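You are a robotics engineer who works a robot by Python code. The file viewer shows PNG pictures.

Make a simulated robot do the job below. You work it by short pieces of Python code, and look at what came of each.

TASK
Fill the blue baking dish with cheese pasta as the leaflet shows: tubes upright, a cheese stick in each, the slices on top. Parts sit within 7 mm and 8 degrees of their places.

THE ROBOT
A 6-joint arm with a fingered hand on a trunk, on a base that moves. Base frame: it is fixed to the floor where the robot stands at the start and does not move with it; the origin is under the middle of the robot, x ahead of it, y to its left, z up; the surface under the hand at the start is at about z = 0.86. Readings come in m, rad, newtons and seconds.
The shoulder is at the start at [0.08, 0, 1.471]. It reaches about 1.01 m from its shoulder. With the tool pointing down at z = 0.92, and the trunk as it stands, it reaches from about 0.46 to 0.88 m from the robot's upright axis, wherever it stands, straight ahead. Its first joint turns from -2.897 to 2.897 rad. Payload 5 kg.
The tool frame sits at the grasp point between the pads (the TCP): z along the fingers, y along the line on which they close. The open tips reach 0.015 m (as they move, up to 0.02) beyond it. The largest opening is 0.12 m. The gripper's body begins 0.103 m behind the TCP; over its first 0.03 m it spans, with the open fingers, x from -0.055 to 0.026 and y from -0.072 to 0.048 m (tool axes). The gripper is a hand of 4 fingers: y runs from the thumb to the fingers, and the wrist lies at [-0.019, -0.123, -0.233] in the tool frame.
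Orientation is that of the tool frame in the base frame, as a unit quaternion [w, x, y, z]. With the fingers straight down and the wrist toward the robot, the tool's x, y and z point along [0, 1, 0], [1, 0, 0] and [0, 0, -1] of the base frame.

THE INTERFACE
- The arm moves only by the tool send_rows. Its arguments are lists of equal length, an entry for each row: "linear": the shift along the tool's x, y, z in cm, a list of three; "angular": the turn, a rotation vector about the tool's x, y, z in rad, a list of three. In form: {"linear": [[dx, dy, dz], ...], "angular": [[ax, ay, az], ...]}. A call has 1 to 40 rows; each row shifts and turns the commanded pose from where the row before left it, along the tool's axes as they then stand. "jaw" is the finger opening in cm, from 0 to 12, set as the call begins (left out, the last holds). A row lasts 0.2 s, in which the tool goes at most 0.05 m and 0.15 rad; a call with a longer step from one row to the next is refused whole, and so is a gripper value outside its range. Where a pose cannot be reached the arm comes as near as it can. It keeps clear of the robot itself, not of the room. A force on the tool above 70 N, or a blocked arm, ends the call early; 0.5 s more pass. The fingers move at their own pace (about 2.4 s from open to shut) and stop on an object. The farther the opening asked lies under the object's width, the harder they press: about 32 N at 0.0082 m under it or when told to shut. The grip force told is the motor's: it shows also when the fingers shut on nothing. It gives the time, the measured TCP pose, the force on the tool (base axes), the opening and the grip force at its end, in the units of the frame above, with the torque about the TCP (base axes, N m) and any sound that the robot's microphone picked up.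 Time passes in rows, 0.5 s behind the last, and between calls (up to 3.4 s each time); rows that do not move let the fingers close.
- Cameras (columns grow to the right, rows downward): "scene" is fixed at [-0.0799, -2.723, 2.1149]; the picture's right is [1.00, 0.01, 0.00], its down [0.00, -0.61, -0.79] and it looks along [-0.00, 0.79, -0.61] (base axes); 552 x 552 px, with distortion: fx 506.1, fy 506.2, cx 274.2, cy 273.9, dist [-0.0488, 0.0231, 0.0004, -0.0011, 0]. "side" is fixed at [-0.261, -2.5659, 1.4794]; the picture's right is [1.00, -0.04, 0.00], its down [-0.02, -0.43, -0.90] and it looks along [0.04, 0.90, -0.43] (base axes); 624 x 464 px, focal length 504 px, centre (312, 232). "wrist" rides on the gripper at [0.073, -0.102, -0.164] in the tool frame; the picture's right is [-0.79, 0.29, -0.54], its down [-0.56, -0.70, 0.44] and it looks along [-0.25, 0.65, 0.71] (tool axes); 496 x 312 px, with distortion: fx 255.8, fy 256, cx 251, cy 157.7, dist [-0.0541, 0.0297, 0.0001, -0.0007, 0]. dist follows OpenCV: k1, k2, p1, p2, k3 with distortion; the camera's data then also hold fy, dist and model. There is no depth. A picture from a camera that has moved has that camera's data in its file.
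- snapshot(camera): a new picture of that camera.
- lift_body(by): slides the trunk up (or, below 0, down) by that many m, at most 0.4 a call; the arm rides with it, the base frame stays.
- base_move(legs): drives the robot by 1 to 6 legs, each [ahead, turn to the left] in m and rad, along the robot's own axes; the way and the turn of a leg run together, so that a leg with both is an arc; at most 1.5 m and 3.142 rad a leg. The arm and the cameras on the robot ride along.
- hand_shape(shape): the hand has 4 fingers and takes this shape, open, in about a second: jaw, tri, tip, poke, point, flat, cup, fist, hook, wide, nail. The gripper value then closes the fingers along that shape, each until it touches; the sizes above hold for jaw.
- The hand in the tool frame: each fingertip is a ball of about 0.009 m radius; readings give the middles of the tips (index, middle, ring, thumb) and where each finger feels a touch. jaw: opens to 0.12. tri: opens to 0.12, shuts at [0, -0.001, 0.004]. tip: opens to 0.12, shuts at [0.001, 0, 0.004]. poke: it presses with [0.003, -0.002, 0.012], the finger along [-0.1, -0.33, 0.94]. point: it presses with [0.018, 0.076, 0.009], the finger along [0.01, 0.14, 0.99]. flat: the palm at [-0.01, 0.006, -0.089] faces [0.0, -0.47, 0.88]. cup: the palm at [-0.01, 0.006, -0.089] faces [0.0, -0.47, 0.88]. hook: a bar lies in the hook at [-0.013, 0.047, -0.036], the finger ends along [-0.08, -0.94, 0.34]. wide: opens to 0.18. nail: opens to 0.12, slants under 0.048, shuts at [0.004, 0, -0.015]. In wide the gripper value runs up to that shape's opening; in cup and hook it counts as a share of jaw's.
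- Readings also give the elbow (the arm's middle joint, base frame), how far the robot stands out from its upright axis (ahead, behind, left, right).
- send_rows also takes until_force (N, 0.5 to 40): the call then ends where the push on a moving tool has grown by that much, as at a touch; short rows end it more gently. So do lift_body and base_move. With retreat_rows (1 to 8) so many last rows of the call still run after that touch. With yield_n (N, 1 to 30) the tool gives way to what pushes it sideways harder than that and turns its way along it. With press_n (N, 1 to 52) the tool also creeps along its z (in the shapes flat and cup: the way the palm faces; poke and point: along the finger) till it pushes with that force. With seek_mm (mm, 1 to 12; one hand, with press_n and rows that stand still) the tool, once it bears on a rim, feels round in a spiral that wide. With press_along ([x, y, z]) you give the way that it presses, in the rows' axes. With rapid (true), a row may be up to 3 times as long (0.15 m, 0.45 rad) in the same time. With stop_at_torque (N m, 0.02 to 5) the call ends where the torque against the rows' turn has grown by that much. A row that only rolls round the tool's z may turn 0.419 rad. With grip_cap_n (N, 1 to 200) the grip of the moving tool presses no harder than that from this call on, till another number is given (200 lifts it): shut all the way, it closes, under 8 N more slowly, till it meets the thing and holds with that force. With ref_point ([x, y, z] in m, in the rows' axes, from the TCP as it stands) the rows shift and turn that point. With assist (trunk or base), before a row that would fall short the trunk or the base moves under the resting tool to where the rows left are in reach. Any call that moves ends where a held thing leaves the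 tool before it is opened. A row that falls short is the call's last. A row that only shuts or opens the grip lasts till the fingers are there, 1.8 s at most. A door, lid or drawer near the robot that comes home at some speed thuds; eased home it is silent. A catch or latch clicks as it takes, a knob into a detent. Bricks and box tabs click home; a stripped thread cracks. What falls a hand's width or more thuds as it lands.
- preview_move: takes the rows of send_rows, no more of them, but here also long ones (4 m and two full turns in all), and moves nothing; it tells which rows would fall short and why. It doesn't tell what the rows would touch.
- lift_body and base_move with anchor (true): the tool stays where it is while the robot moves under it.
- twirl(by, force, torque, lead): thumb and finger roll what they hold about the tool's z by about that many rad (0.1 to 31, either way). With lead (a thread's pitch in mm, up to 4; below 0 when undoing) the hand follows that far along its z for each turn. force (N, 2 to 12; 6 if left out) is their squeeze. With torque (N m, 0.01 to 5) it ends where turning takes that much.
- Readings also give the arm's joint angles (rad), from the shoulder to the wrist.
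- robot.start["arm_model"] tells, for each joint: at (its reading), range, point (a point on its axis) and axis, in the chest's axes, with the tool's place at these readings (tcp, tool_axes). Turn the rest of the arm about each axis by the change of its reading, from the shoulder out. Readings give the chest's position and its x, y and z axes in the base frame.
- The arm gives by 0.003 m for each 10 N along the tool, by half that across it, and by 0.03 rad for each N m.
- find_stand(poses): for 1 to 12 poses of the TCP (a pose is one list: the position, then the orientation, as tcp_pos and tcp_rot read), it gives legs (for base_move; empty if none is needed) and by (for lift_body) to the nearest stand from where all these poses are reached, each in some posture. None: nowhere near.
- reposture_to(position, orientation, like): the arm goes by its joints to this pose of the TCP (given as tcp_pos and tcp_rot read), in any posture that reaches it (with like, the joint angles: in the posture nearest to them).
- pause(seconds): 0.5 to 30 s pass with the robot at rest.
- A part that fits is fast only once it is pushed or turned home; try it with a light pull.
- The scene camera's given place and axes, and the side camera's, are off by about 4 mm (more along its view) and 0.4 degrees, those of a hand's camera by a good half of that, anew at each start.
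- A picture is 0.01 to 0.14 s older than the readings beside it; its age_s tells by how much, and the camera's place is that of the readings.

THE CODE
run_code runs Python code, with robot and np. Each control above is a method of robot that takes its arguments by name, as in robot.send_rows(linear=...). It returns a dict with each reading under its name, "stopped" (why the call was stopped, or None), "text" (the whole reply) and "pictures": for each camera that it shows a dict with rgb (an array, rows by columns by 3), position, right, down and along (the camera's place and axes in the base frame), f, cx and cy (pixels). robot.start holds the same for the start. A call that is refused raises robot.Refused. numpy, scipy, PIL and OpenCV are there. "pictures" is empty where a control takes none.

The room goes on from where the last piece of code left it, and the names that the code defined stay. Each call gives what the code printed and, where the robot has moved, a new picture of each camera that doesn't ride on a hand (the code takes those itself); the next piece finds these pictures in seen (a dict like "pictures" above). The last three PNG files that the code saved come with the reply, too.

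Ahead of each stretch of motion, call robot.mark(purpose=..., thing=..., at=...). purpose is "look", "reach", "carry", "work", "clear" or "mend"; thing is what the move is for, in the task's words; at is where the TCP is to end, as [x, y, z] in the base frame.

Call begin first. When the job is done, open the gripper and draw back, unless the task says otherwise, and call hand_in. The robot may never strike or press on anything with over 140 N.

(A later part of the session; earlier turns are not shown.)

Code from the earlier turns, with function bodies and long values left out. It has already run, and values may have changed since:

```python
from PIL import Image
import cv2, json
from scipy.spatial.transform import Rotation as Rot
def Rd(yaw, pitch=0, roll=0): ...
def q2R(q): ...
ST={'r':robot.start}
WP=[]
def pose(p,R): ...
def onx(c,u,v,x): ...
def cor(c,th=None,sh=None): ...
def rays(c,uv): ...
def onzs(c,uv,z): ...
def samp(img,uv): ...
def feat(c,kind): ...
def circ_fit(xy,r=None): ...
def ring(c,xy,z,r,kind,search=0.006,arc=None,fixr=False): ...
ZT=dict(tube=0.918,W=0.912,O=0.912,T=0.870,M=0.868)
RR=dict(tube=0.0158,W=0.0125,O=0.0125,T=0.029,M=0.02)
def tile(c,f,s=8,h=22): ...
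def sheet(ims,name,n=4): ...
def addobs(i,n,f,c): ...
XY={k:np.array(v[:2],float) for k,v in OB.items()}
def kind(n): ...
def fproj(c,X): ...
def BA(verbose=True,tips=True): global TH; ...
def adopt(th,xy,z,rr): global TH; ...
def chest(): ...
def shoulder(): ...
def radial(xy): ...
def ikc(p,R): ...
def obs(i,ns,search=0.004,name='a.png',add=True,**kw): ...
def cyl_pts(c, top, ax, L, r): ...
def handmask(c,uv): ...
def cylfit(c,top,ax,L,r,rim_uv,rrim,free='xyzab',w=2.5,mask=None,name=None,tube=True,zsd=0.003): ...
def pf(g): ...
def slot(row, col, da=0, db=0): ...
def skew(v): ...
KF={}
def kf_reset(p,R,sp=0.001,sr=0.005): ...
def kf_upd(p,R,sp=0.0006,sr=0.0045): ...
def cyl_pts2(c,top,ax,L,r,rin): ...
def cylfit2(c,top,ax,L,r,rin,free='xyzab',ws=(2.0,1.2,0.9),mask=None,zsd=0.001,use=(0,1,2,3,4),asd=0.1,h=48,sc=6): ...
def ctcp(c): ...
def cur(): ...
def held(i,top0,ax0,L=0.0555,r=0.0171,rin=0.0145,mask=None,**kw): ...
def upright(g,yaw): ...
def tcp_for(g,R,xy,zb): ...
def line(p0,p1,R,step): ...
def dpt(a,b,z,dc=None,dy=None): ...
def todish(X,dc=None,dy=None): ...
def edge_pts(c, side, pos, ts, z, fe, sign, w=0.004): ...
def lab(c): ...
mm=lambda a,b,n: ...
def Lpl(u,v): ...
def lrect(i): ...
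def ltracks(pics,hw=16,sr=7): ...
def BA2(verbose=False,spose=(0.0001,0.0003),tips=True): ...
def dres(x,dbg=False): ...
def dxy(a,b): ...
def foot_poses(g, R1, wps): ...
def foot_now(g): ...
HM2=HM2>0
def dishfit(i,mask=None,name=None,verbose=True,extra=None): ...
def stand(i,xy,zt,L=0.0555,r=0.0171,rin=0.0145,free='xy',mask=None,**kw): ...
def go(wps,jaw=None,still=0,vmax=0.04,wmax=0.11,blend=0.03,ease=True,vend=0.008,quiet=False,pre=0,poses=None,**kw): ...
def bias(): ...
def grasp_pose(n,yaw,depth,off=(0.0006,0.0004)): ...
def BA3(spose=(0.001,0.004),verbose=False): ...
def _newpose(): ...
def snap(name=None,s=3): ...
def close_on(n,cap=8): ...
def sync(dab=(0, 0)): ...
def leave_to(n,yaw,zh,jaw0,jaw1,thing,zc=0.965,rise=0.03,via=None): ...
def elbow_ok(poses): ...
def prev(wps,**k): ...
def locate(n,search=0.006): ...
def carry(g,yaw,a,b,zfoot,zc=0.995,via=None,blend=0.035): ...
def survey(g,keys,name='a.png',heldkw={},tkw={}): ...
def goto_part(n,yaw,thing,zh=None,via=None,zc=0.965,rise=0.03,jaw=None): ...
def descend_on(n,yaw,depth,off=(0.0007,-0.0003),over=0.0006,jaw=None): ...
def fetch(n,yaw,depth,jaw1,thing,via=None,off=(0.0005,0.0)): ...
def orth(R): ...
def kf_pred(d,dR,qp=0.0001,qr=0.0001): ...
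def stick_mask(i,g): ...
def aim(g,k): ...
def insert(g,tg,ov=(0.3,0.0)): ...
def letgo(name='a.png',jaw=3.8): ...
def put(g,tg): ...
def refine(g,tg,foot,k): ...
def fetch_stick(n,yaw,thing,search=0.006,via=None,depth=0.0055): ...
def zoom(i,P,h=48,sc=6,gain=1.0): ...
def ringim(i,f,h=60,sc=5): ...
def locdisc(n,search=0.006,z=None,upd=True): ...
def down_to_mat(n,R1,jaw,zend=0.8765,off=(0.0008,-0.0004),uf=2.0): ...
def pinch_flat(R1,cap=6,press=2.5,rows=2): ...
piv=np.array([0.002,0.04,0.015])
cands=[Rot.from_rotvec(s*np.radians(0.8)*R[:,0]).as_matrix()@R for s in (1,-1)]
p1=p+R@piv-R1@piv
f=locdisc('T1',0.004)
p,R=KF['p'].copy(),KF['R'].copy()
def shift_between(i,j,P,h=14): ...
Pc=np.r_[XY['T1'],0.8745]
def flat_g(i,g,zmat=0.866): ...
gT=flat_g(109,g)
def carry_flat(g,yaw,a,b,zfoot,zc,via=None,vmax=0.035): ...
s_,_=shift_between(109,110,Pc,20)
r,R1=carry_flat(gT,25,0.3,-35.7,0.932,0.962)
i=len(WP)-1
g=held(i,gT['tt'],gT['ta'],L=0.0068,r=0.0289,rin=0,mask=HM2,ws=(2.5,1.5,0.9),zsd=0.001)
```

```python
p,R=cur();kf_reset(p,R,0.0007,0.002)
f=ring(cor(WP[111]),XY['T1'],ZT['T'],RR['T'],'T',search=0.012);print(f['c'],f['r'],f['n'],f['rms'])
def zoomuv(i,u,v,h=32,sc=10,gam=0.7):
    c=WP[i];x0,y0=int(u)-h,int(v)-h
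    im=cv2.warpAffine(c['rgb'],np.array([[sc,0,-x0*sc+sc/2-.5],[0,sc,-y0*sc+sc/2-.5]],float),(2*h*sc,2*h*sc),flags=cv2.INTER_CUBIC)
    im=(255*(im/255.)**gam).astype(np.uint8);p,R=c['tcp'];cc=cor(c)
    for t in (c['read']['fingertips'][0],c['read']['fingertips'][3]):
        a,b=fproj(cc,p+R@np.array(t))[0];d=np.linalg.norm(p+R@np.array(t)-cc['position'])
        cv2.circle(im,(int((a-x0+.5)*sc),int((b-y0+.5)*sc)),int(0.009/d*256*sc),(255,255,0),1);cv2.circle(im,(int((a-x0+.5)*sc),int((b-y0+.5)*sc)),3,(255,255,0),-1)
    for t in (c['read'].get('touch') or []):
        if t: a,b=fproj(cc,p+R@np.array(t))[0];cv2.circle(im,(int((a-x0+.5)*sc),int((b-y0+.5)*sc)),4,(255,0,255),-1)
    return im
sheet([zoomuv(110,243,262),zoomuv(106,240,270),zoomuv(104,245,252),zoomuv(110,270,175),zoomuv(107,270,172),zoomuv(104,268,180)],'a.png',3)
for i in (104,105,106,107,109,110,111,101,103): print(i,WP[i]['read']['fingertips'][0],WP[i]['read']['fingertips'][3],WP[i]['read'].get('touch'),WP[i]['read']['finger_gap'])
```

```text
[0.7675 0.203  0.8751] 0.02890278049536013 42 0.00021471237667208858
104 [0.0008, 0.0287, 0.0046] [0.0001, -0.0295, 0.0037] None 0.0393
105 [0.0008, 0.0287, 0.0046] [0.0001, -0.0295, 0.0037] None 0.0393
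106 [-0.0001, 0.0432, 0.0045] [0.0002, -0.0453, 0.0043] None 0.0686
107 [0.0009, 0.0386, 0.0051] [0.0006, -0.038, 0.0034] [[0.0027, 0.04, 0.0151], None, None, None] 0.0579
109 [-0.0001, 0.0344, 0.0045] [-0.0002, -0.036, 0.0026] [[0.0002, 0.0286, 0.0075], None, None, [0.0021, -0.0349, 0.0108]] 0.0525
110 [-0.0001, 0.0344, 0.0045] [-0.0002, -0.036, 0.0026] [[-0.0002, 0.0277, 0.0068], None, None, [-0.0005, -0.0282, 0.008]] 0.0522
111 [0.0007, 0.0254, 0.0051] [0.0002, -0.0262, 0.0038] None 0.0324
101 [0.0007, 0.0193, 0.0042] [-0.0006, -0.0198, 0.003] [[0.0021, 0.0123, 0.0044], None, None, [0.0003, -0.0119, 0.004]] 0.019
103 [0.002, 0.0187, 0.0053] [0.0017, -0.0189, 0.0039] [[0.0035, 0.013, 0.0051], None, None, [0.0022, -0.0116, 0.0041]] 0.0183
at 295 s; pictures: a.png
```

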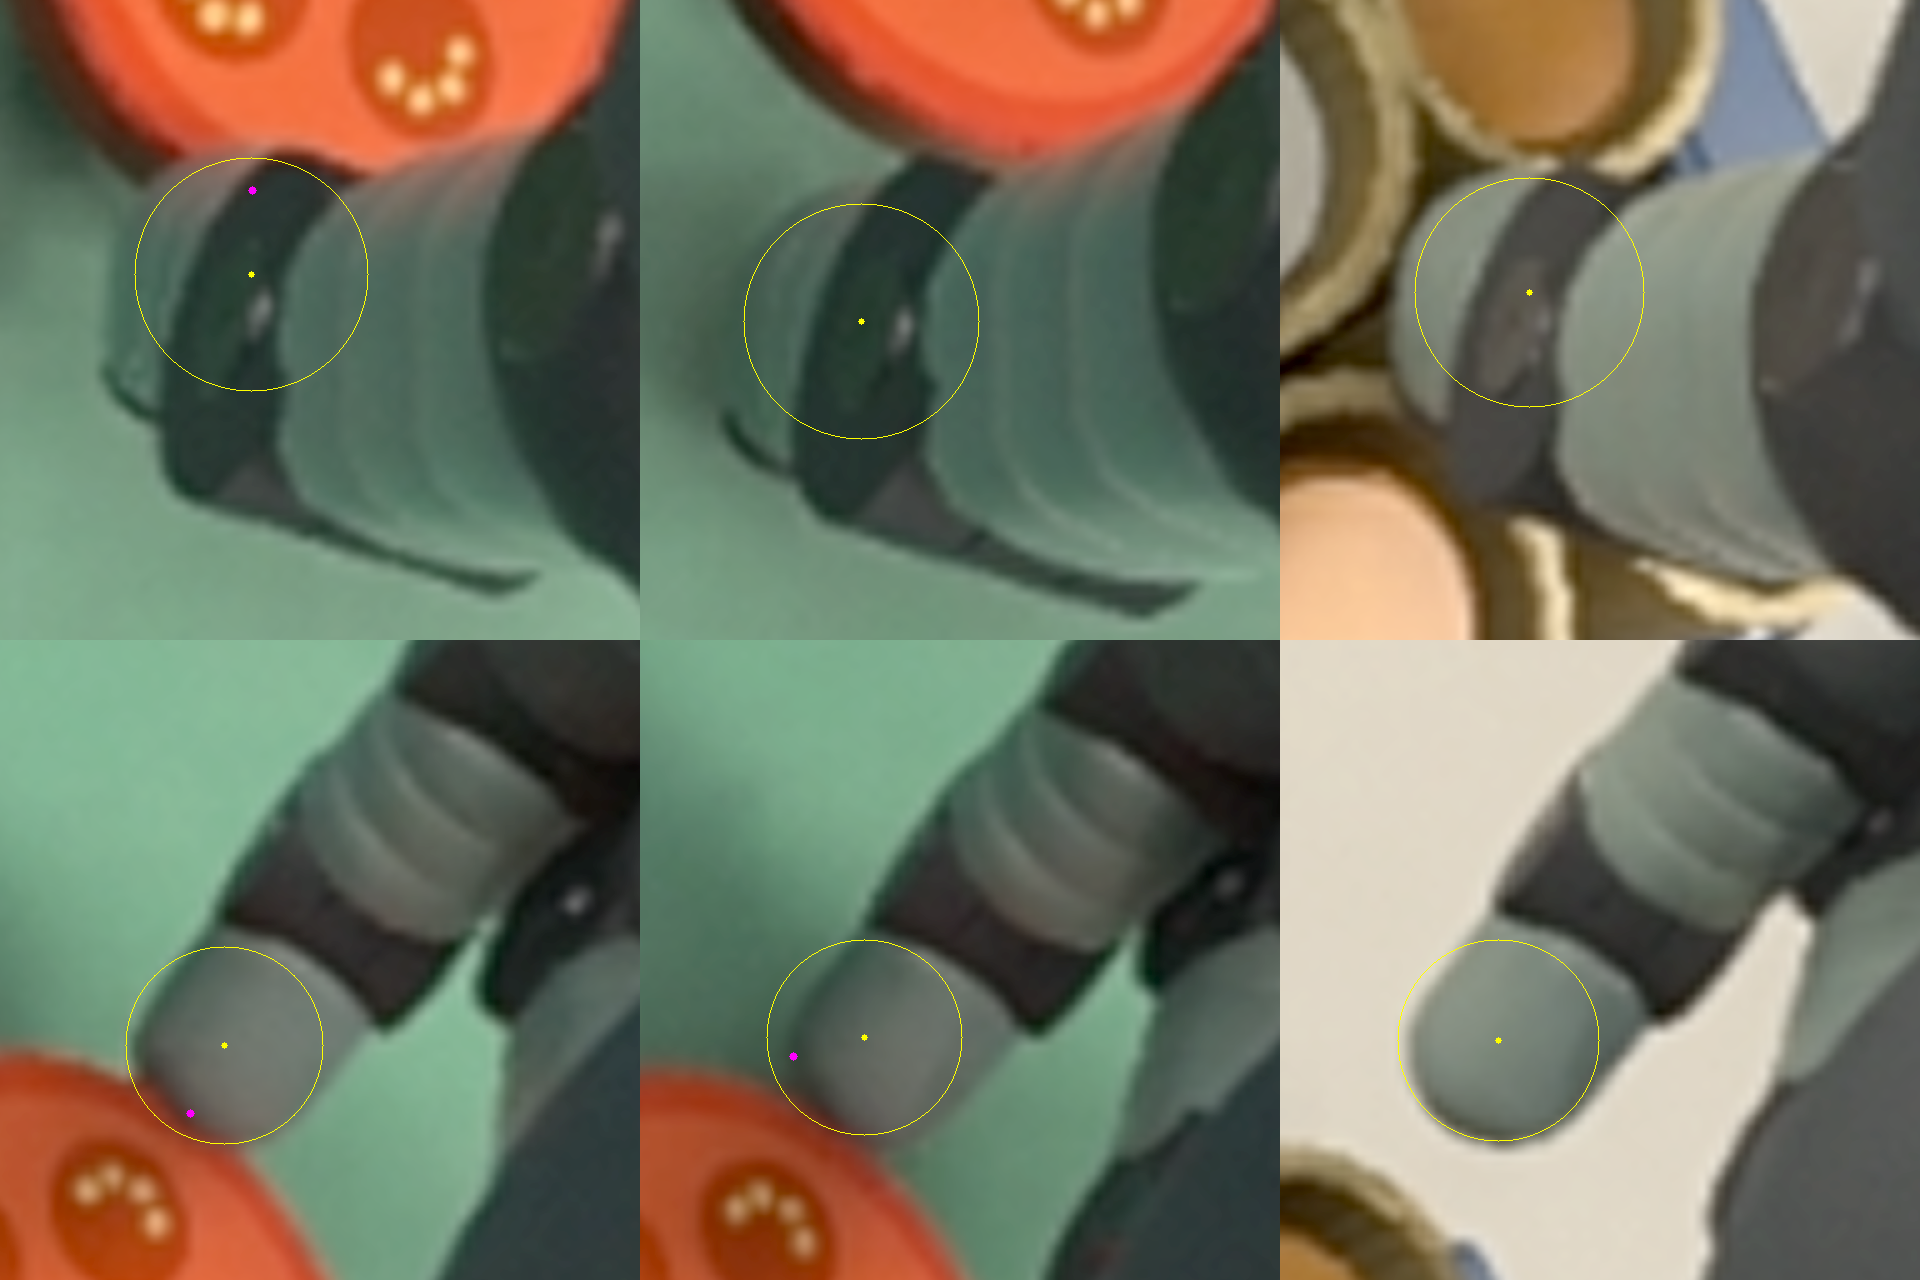

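```python
for i,c in enumerate(WP[:14]):
    rd=c.get('read',{});print(i,rd.get('shape'),rd.get('finger_gap'),rd.get('fingertips'))
print({k:v for k,v in robot.start.items() if k in('shape','finger_gap','fingertips')}, list(robot.start['pictures'].keys()))
def crop(rgb,box=(190,130,350,312),s=4,gam=0.75):
    im=np.array(Image.fromarray(rgb).crop(box).resize(((box[2]-box[0])*s,(box[3]-box[1])*s),Image.LANCZOS));return (255*(im/255.)**gam).astype(np.uint8)
L=[crop(WP[i]['rgb']) for i in (0,1,2,3,106,104)]
sheet(L,'a.png',3)
```

```text
0 None None None
1 tip 0.0457 [[0.0, 0.0317, 0.0039], [-0.0117, -0.0044, -0.0557], [-0.0327, -0.0079, -0.0645], [-0.0002, -0.0333, 0.0042]]
2 tip 0.0458 [[0.0, 0.0317, 0.0039], [-0.0117, -0.0044, -0.0557], [-0.0327, -0.0079, -0.0645], [-0.0002, -0.0333, 0.0042]]
3 tip 0.0458 [[0.0, 0.0317, 0.0039], [-0.0117, -0.0044, -0.0557], [-0.0327, -0.0079, -0.0645], [-0.0002, -0.0333, 0.0042]]
4 tip 0.0458 [[0.0, 0.0317, 0.0039], [-0.0117, -0.0044, -0.0557], [-0.0327, -0.0079, -0.0645], [-0.0002, -0.0333, 0.0042]]
5 tip 0.05 [[-0.0006, 0.0339, 0.0046], [-0.0117, -0.0044, -0.0557], [-0.0327, -0.0079, -0.0645], [-0.0004, -0.0353, 0.0038]]
6 tip 0.05 [[-0.0006, 0.0339, 0.0046], [-0.0117, -0.0044, -0.0557], [-0.0327, -0.0079, -0.0645], [-0.0004, -0.0353, 0.0038]]
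7 tip 0.0311 [[0.0013, 0.0239, 0.0041], [-0.0111, -0.0039, -0.0641], [-0.033, -0.0082, -0.0716], [-0.0001, -0.0231, 0.0019]]
8 tip 0.0312 [[0.0013, 0.0239, 0.0041], [-0.0114, -0.0026, -0.0691], [-0.0329, -0.0041, -0.0768], [-0.0001, -0.0231, 0.0019]]
9 tip 0.0305 [[0.0014, 0.0217, 0.0038], [-0.0114, -0.0026, -0.0691], [-0.0329, -0.0041, -0.0768], [0.0011, -0.0222, 0.0023]]
10 tip 0.0298 [[0.0014, 0.0217, 0.0038], [-0.0114, -0.0026, -0.0691], [-0.0334, -0.0052, -0.0777], [0.001, -0.0214, 0.0025]]
11 tip 0.0299 [[0.0014, 0.0217, 0.0038], [-0.0114, -0.0026, -0.0691], [-0.0334, -0.0052, -0.0777], [0.0012, -0.0222, 0.0036]]
12 tip 0.0427 [[-0.0005, 0.0316, 0.006], [-0.0107, -0.0053, -0.056], [-0.0332, -0.0077, -0.0642], [-0.0004, -0.0321, 0.0037]]
13 tip 0.0447 [[0.0004, 0.0331, 0.0049], [-0.011, -0.0042, -0.0564], [-0.0332, -0.0077, -0.0642], [-0.0004, -0.0339, 0.0036]]
{'finger_gap': 0.1194, 'shape': 'jaw', 'fingertips': [[0.0081, 0.0678, 0.0043], [-0.0143, 0.0693, 0.0055], [-0.0358, 0.0689, 0.0], [-0.0001, -0.0692, 0.0025]]} ['scene', 'wrist', 'side']
at 295 s; pictures: a.png
```

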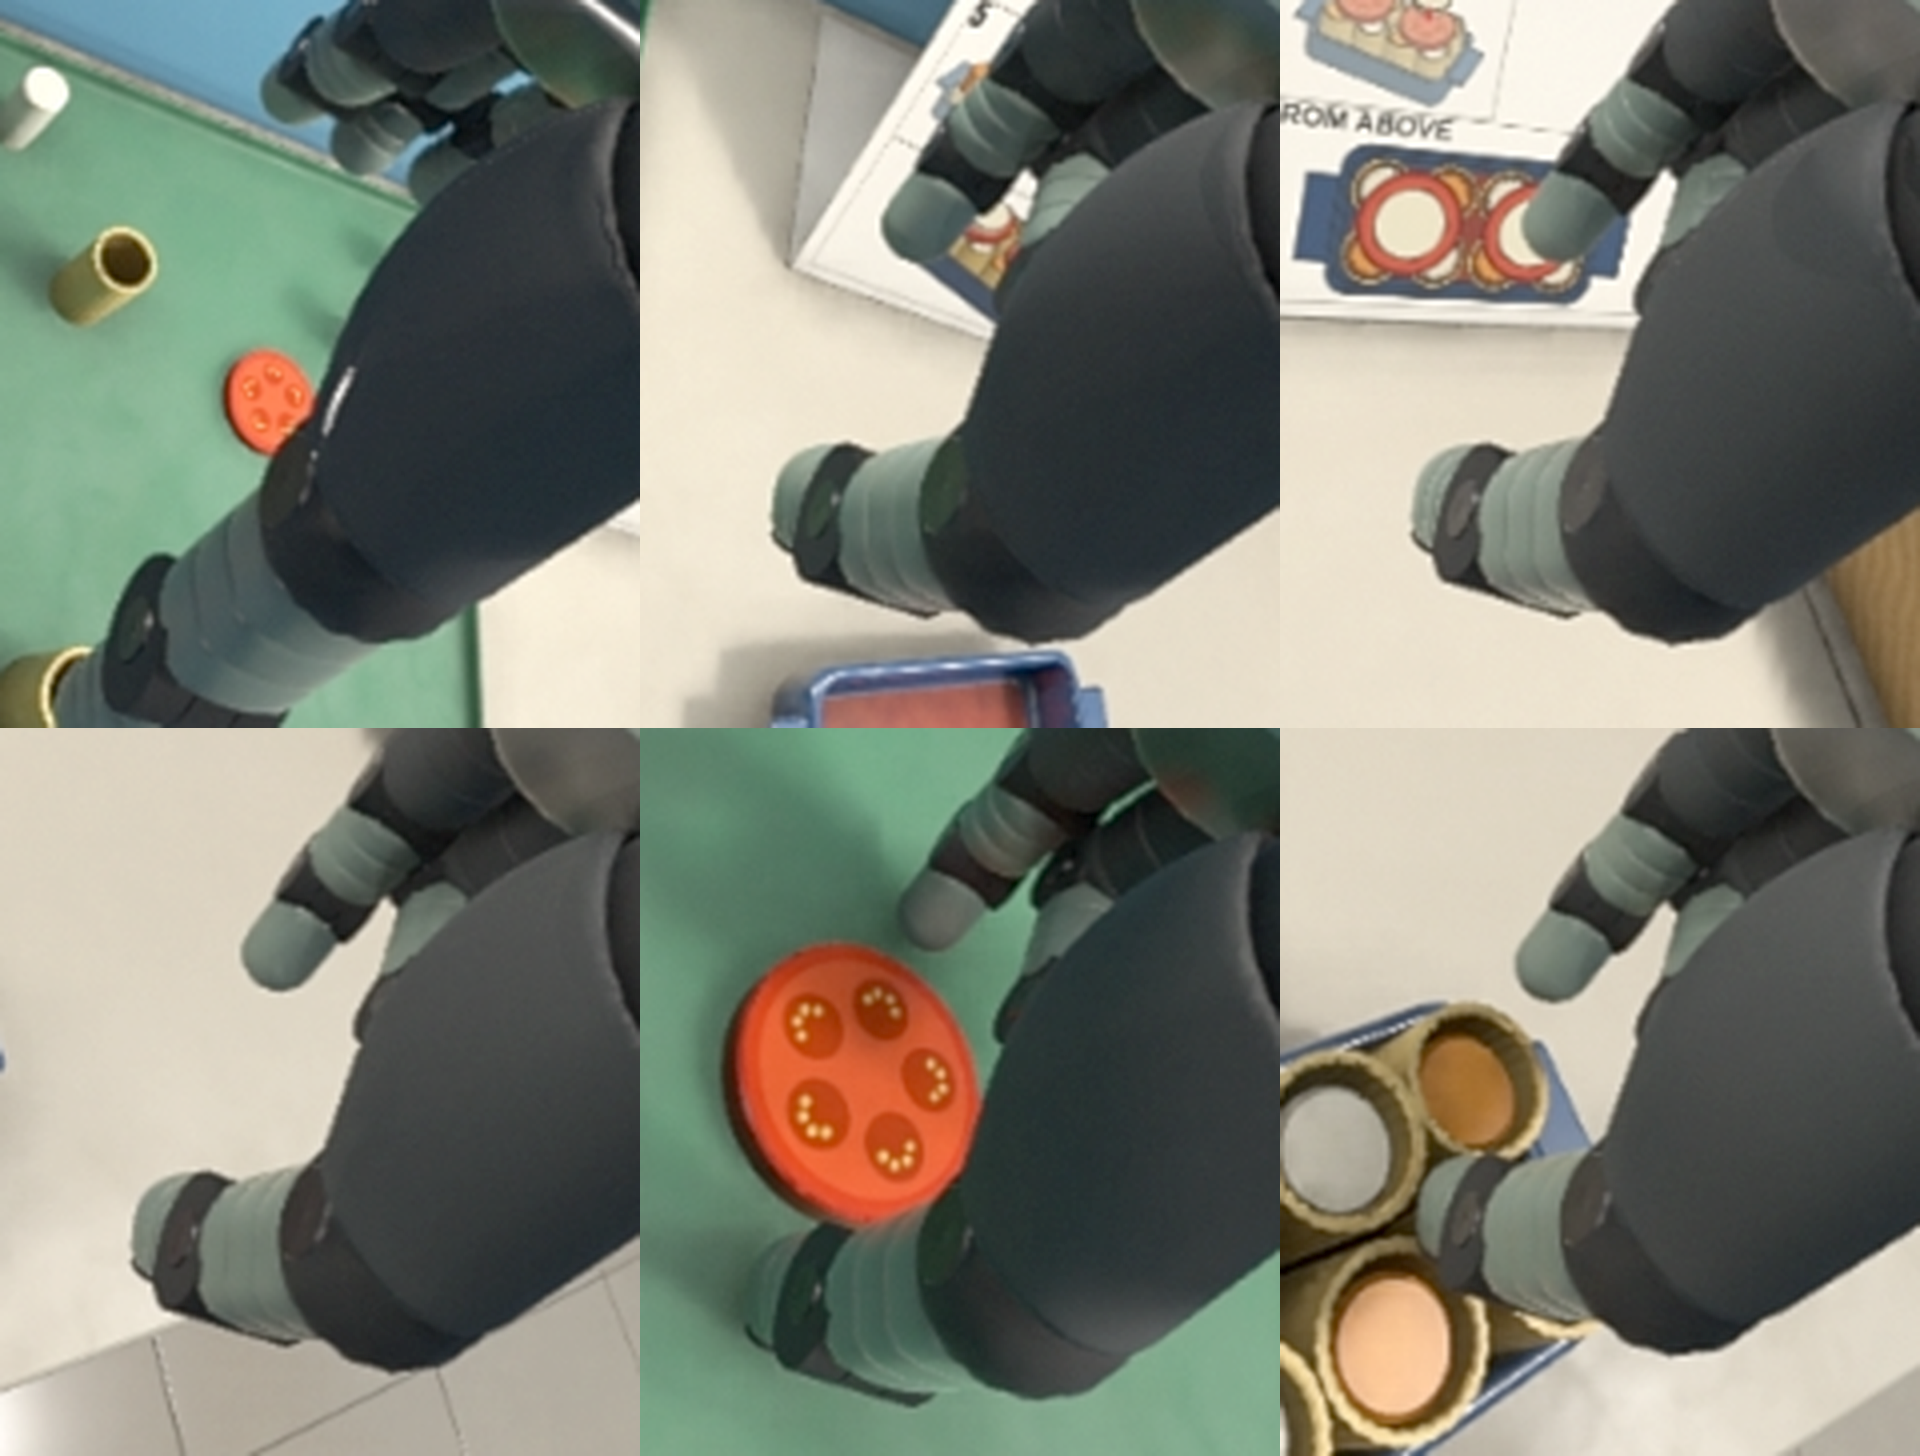

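```python
XY['T1']=f['c'][:2].copy()
robot.mark(purpose='mend',thing='tomato slice',at=[*XY['T1'],0.875])
r=robot.hand_shape(shape='nail');ST['r']=r;print(r['t'],r['stopped'],r['fingertips'],r['finger_gap'],r.get('touch'))
p,R=cur();kf_reset(p,R,0.0007,0.002)
r=go(None,poses=[(np.r_[XY['T1'],0.894],Rd(12,0.5))],still=1,jaw=6.4);print(r['fingertips'],r.get('touch'))
f=locdisc('T1',0.005);i=len(WP)-1
sheet([crop(WP[i]['rgb']),crop(WP[106]['rgb'])],'a.png',2);sheet([zoomuv(i,250,262),zoomuv(i,270,175)],'b.png',2)
```

```text
295.7 None [[0.0005, 0.0663, 0.0038], [-0.0108, -0.0044, -0.055], [-0.0325, -0.0079, -0.0657], [0.0015, -0.0681, 0.0028]] 0.1124 None
t 296.8 stop  tcp [0.7686 0.2024 0.8934] F [-0.2, -0.9, 0.8] gap 0.0762 grip 0.0 | err mm [ 1.1 -0.6 -0.6] deg [-0.04  0.02  0.27] rows 2 
[[-0.0003, 0.0428, 0.0011], [-0.0108, -0.0044, -0.055], [-0.0325, -0.0079, -0.0657], [-0.0002, -0.0511, 0.0036]] None
wrist pic 112
  T1 at [0.7688 0.2022 0.8751] moved [ 1.3 -0.8] r 28.8 n 58 rms 0.19 in tool [-0.3 -0.  18.3]
at 297 s; pictures: scene, side, c.png, a.png, b.png
```

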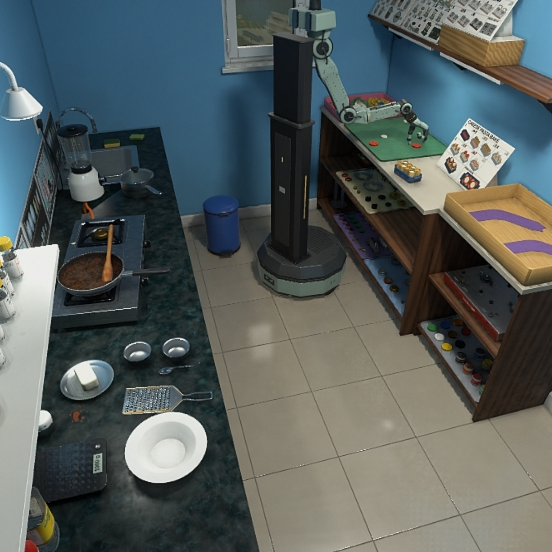

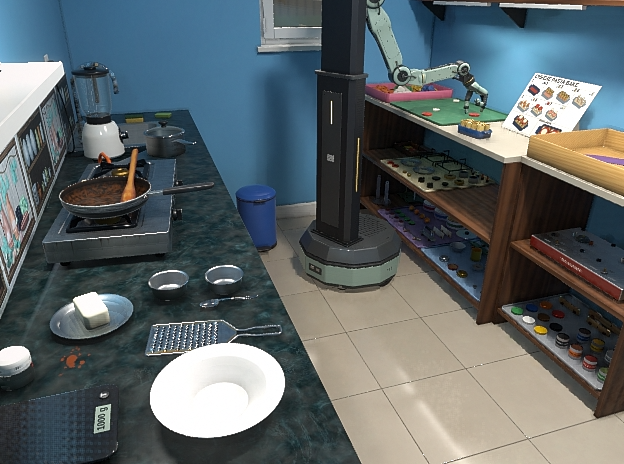

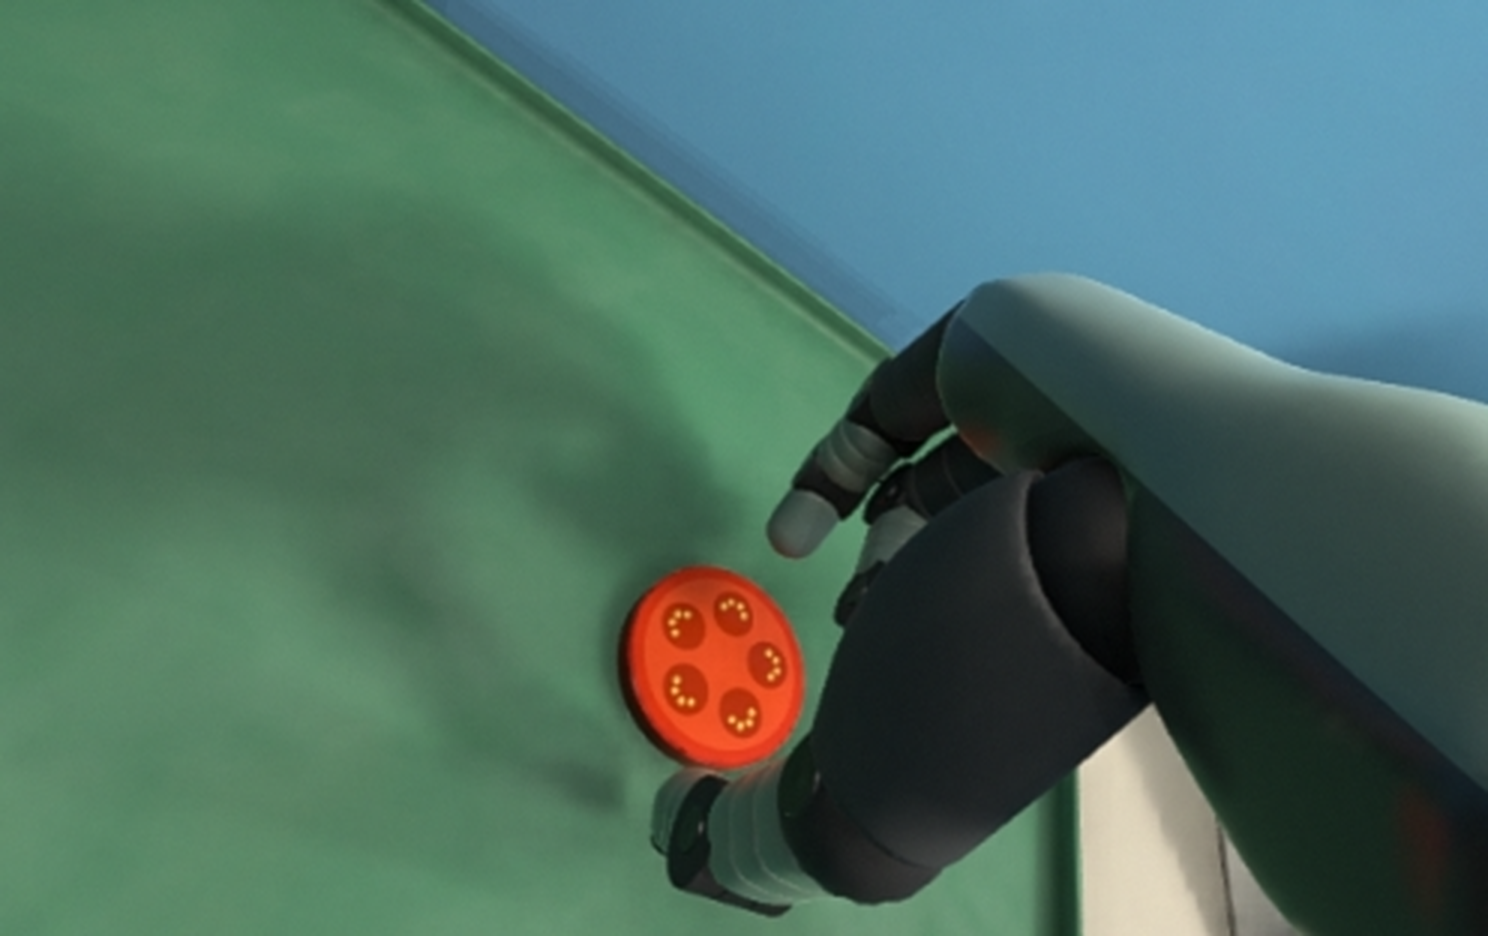

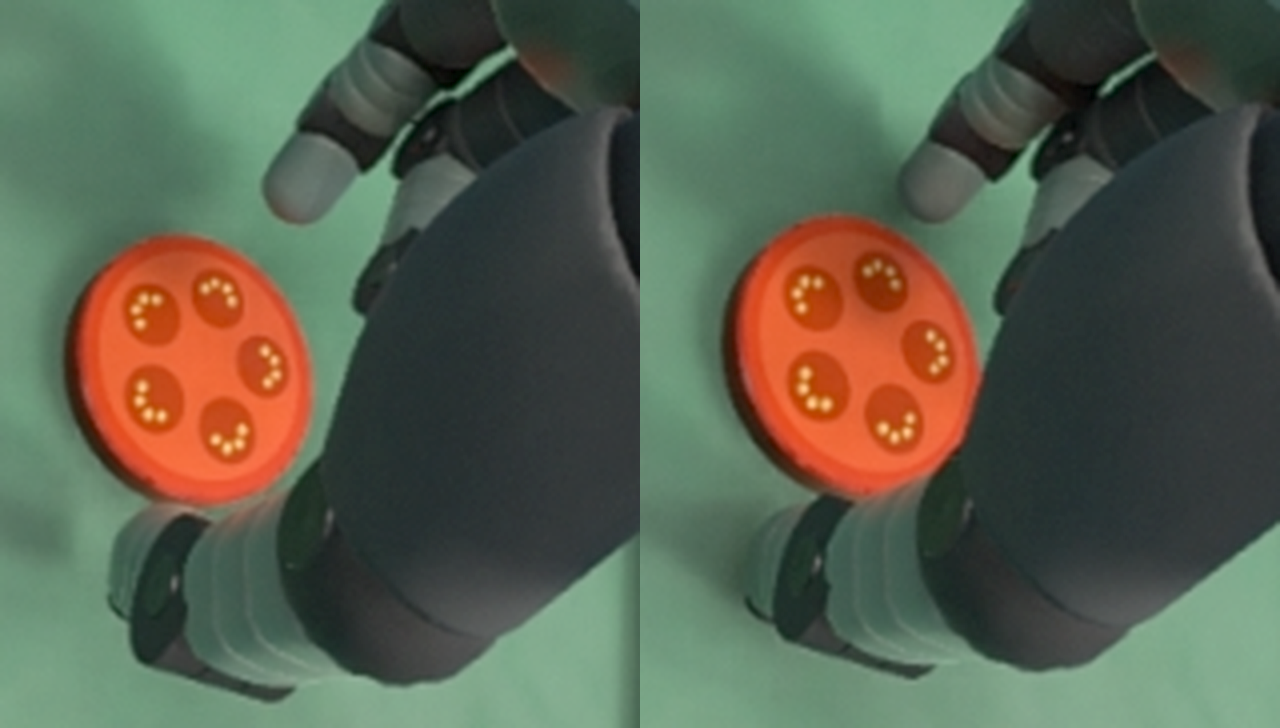

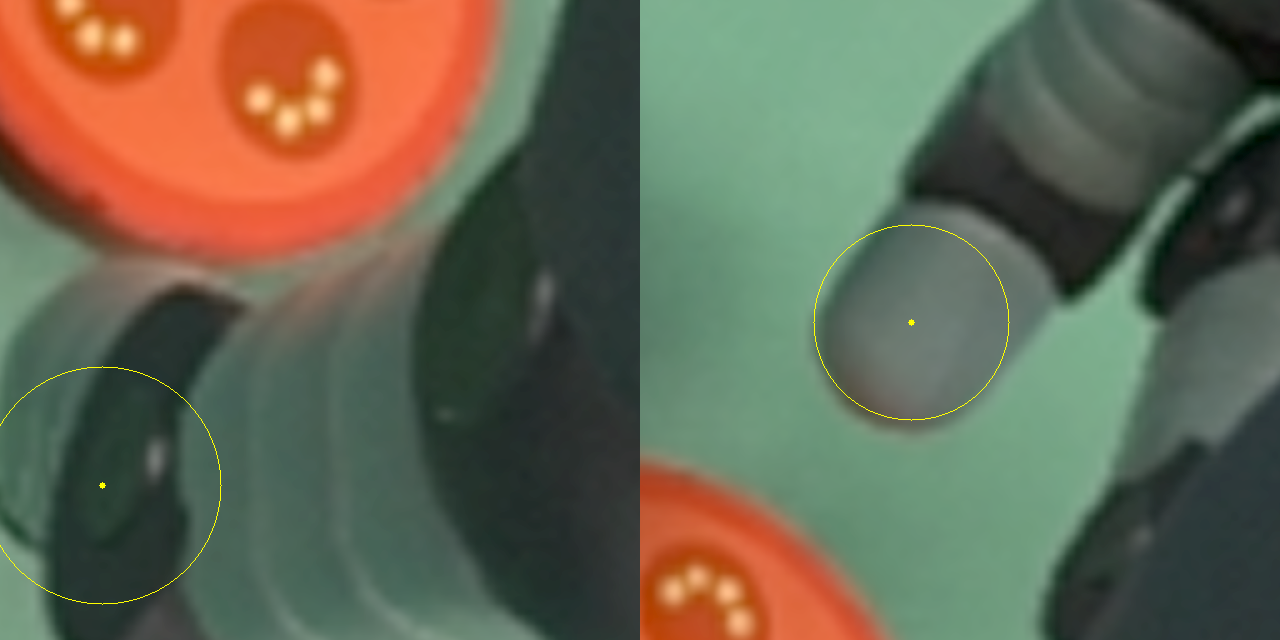

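```python
r=robot.pause(seconds=0.5);ST['r']=r;print(r['t'],r['fingertips'],r['finger_gap'],r.get('touch'),cur()[0])
f=locdisc('T1',0.005);i=len(WP)-1
sheet([crop(WP[i]['rgb']),crop(WP[112]['rgb']),crop(WP[107]['rgb'])],'a.png',3);sheet([zoomuv(i,243,262),zoomuv(i,270,175)],'b.png',2)
```

```text
297.5 [[0.0005, 0.0405, -0.0015], [-0.0109, -0.0039, -0.0555], [-0.0325, -0.0079, -0.0657], [0.0, -0.0422, 0.0015]] 0.0669 None [0.7686 0.2025 0.8934]
wrist pic 113
  T1 at [0.7688 0.2023 0.8751] moved [0.  0.1] r 28.9 n 56 rms 0.22 in tool [-0.2  0.  18.3]
at 297 s; pictures: scene, side, c.png, a.png, b.png
```

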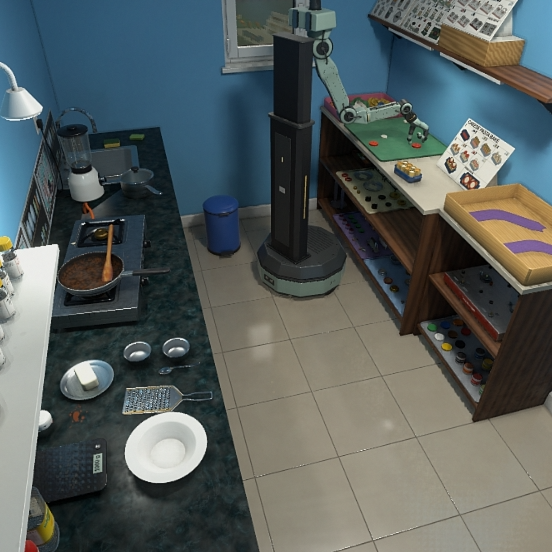

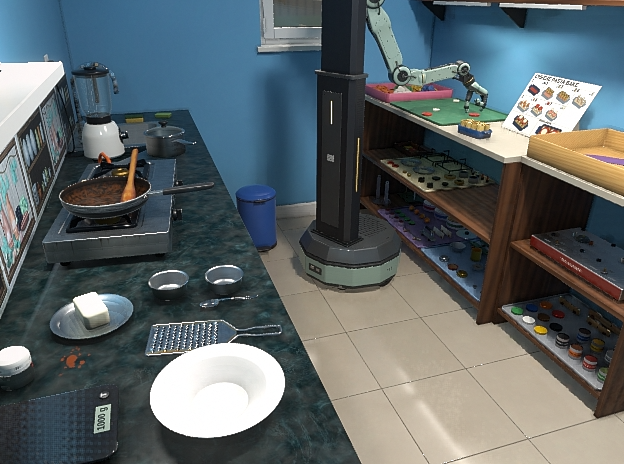

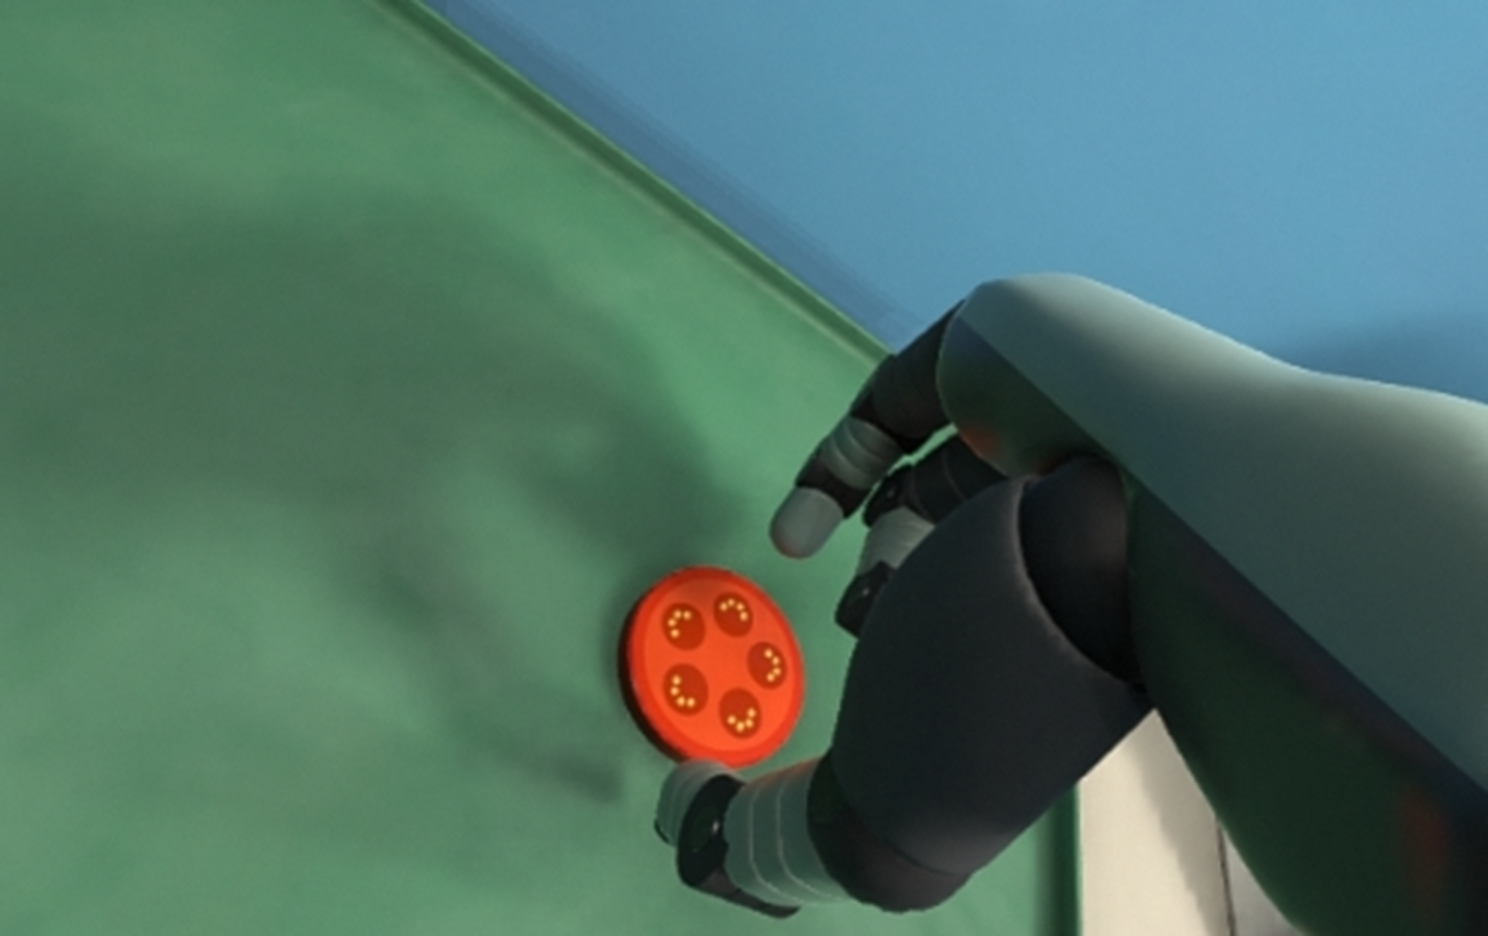

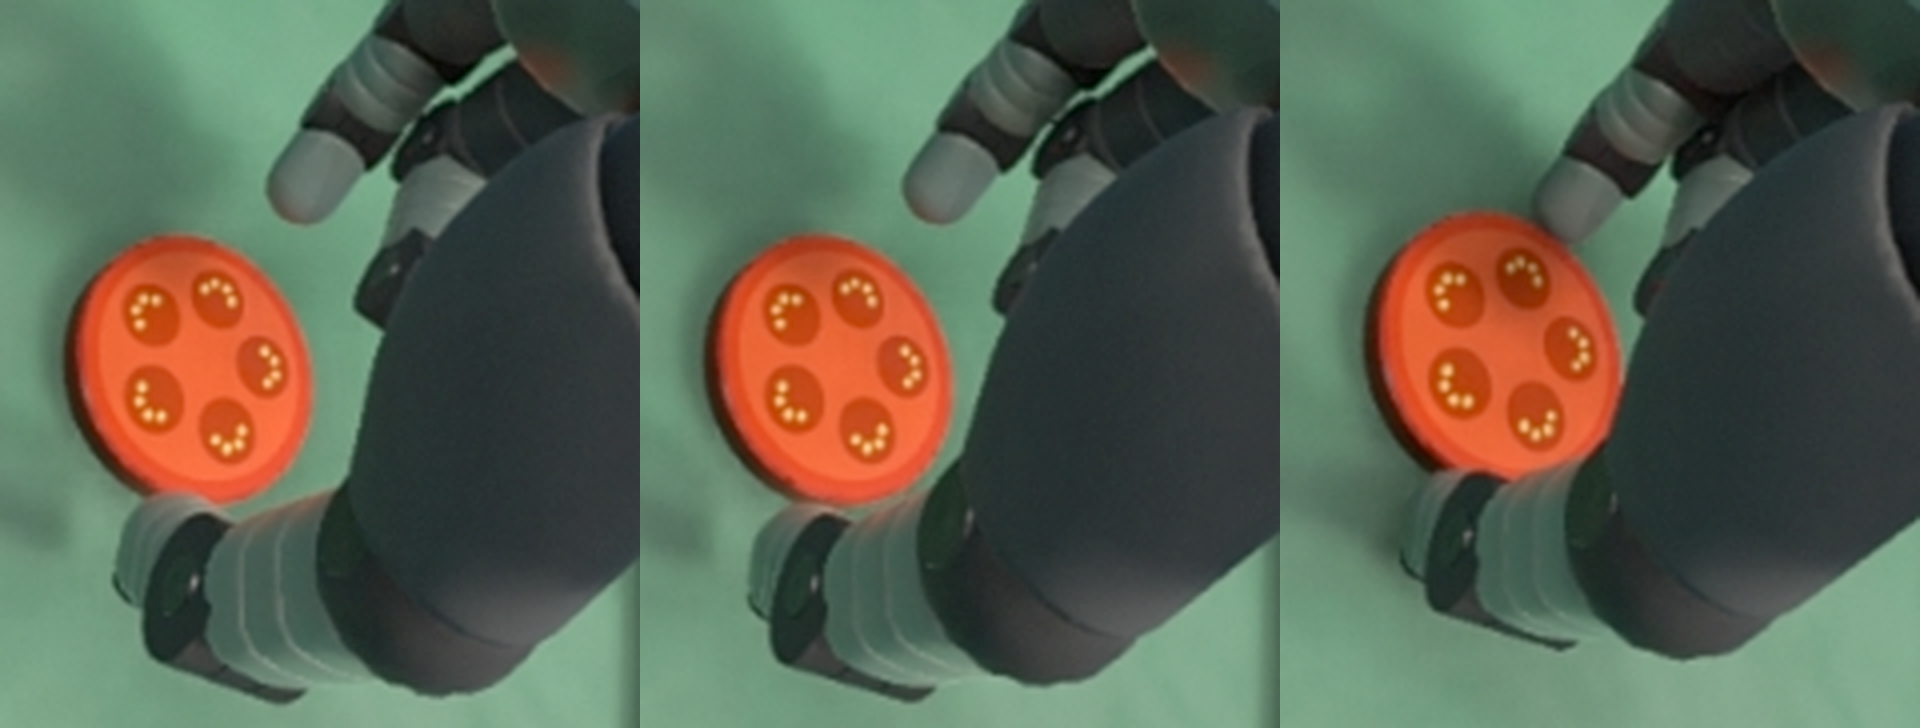

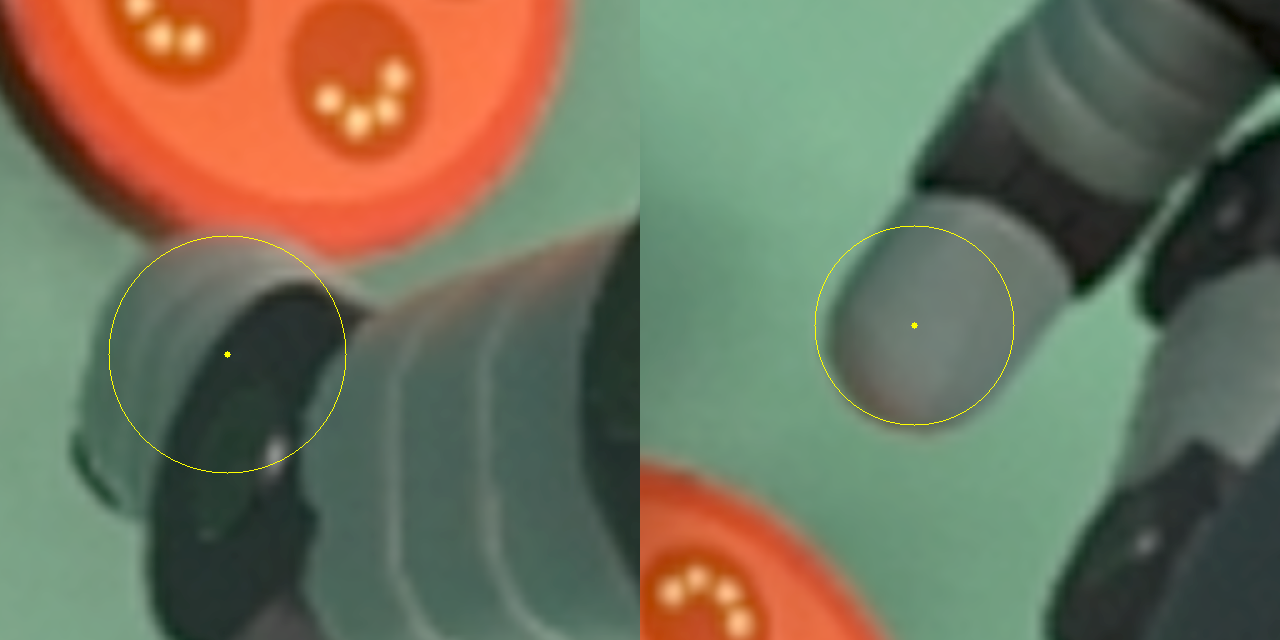

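```python
def patch_shift(i,j,x,y,h=7):
    A=cv2.cvtColor(WP[i]['rgb'],cv2.COLOR_RGB2GRAY).astype(np.float32);B=cv2.cvtColor(WP[j]['rgb'],cv2.COLOR_RGB2GRAY).astype(np.float32)
    W=np.array([[1,0,x-h],[0,1,y-h]],np.float32)
    try: cc,W=cv2.findTransformECC(A[y-h:y+h+1,x-h:x+h+1],B,W,cv2.MOTION_TRANSLATION,(3,200,1e-7),None,1)
    except Exception as e: return None
    return np.round(W[:,2]-[x-h,y-h],2),round(cc,3)
for nm,(x,y) in dict(s1=(232,204),s2=(250,200),s3=(263,218),s4=(253,236),s5=(233,227),thumbjoint=(238,259),thumbmid=(250,262),idxjoint=(271,173),idxmid=(280,160),base=(345,165)).items():
    print(nm,patch_shift(107,109,x,y),patch_shift(109,110,x,y))
print([ (i,WP[i].get('age_s')) for i in range(105,114)])
print('stick top',[patch_shift(95,j,250,215,12) for j in (96,97)],[patch_shift(102,103,252,210,12)])
print('idx',[patch_shift(95,j,268,178,8) for j in (96,97)],[patch_shift(102,103,268,178,8)])
for k,v in robot.start.items():
    if k not in('pictures','text','arm_model'): print(k,v)
```

```text
s1 (array([-0.79,  1.36]), 0.973) (array([-0.3 , -0.04]), 0.992)
s2 (array([-0.76,  1.09]), 0.956) (array([-0.13, -0.01]), 0.992)
s3 (array([-0.57,  1.07]), 0.977) (array([-0.21,  0.11]), 0.991)
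s4 (array([-0.4 ,  1.22]), 0.962) (array([-0.45,  0.08]), 0.981)
s5 (array([-0.59,  1.5 ]), 0.983) (array([-0.42, -0.  ]), 0.986)
thumbjoint (array([ 0.44, -2.26]), 0.983) (array([-0.19, -0.45]), 0.984)
thumbmid (array([-0.25, -1.43]), 0.832) (array([-0.28, -0.45]), 0.845)
idxjoint (array([-0.66,  2.34]), 0.99) (array([ 0.  , -0.02]), 0.998)
idxmid (array([-0.76,  1.73]), 0.959) (array([0.  , 0.01]), 0.985)
base (array([ 0.3, -0.2]), 0.994) (array([0.02, 0.15]), 0.997)
[(105, 0.041), (106, 0.046), (107, 0.043), (108, 0.043), (109, 0.041), (110, 0.028), (111, 0.039), (112, 0.024), (113, 0.033)]
stick top [(array([0.33, 0.6 ]), 0.921), (array([0.77, 1.02]), 0.887)] [(array([ 0.02, -0.12]), 0.989)]
idx [(array([0.82, 0.46]), 0.992), (array([0.79, 0.21]), 0.996)] [(array([0.15, 0.11]), 0.997)]
stopped None
t 0.0
tcp_pos [0.6097, 0.3732, 1.1827]
tcp_rot [0.0, 0.707, 0.707, 0.0]
ft_force [0.4, 0.1, 1.0]
wrist_torque [-0.03, -0.02, -0.03]
finger_gap 0.1194
grip_force 0.0
shape jaw
fingertips [[0.0081, 0.0678, 0.0043], [-0.0143, 0.0693, 0.0055], [-0.0358, 0.0689, 0.0], [-0.0001, -0.0692, 0.0025]]
joint angles [-0.716, 0.691, 0.0, 1.745, -0.429, -1.89, 0.464]
elbow [0.2981, 0.1898, 1.1811]
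trunk travel left (down, up) [-0.75, 0.09]
robot x, y, heading [0.0007, 0.0014, 0.0]
stands out [0.702, 0.296, 0.464, 0.338]
chest position [-0.0001, -0.0006, 1.4706]
chest axes [[1.0, 0.0, -0.0001], [0.0, 1.0, -0.0001], [0.0001, 0.0001, 1.0]]
at 297 s; pictures: none, as the robot has not moved
```

```python
def down_to_mat(n,R1,jaw=None,zslow=0.8835,zend=0.8765,off=(0.0008,-0.0004,0.004),uf=2.0):
    sync();p0,R0=KF['p'].copy(),KF['R'].copy()
    xy=XY[n]-(R1@np.array(off))[:2]
    zs=list(np.linspace(p0[2],zslow,int(np.ceil((p0[2]-zslow)/0.005))+1)[1:])+[zslow-0.0017]+list(np.arange(zslow-0.0029,zend-1e-6,-0.001))
    ang=Rot.from_matrix(R0.T@R1).as_rotvec();P=[]
    for j,z in enumerate(zs):
        u=min(1,(j+1)/2);P.append((np.r_[p0[:2]+(xy-p0[:2])*u,z],R0@Rot.from_rotvec(ang*u).as_matrix()))
    r=go(None,poses=P,jaw=jaw,until_force=uf);print((r['stopped'] or '')[:30],'tips',r['fingertips'][0],r['fingertips'][3],'touch',r.get('touch'));return r
def rd(r): print('   tips',r['fingertips'][0],r['fingertips'][3],'touch',r.get('touch'),'pitch',round(np.degrees(cur()[1][2,1]),2),'roll',round(np.degrees(cur()[1][2,0]),2))
r=down_to_mat('T1',Rd(12,-3.0),zslow=0.885,zend=0.873,off=(0.0005,-0.0005,0.001),uf=3.0)
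f=locdisc('T1',0.004);i=len(WP)-1;sheet([crop(WP[i]['rgb'])],'a.png',1)
```

```text
t 300.9 stop stopped in row 13: the force on the tool tcp [0.7701 0.2012 0.8761] F [-0.1, 1.2, 1.4] gap 0.064 grip 0.0 | err mm [ 0.7 -0.8  3. ] deg [-0.   -0.31  0.32] rows 13 
stopped in row 13: the force o tips [0.0006, 0.0407, -0.0023] [-0.0002, -0.0419, -0.0029] touch [[0.003, 0.0421, 0.0087], None, None, None]
wrist pic 114
  T1 at [0.7688 0.2017 0.8751] moved [-0.  -0.6] r 28.9 n 59 rms 0.18 in tool [ 0.8 -1.1  1.1]
at 301 s; pictures: scene, side, c.png, a.png
```

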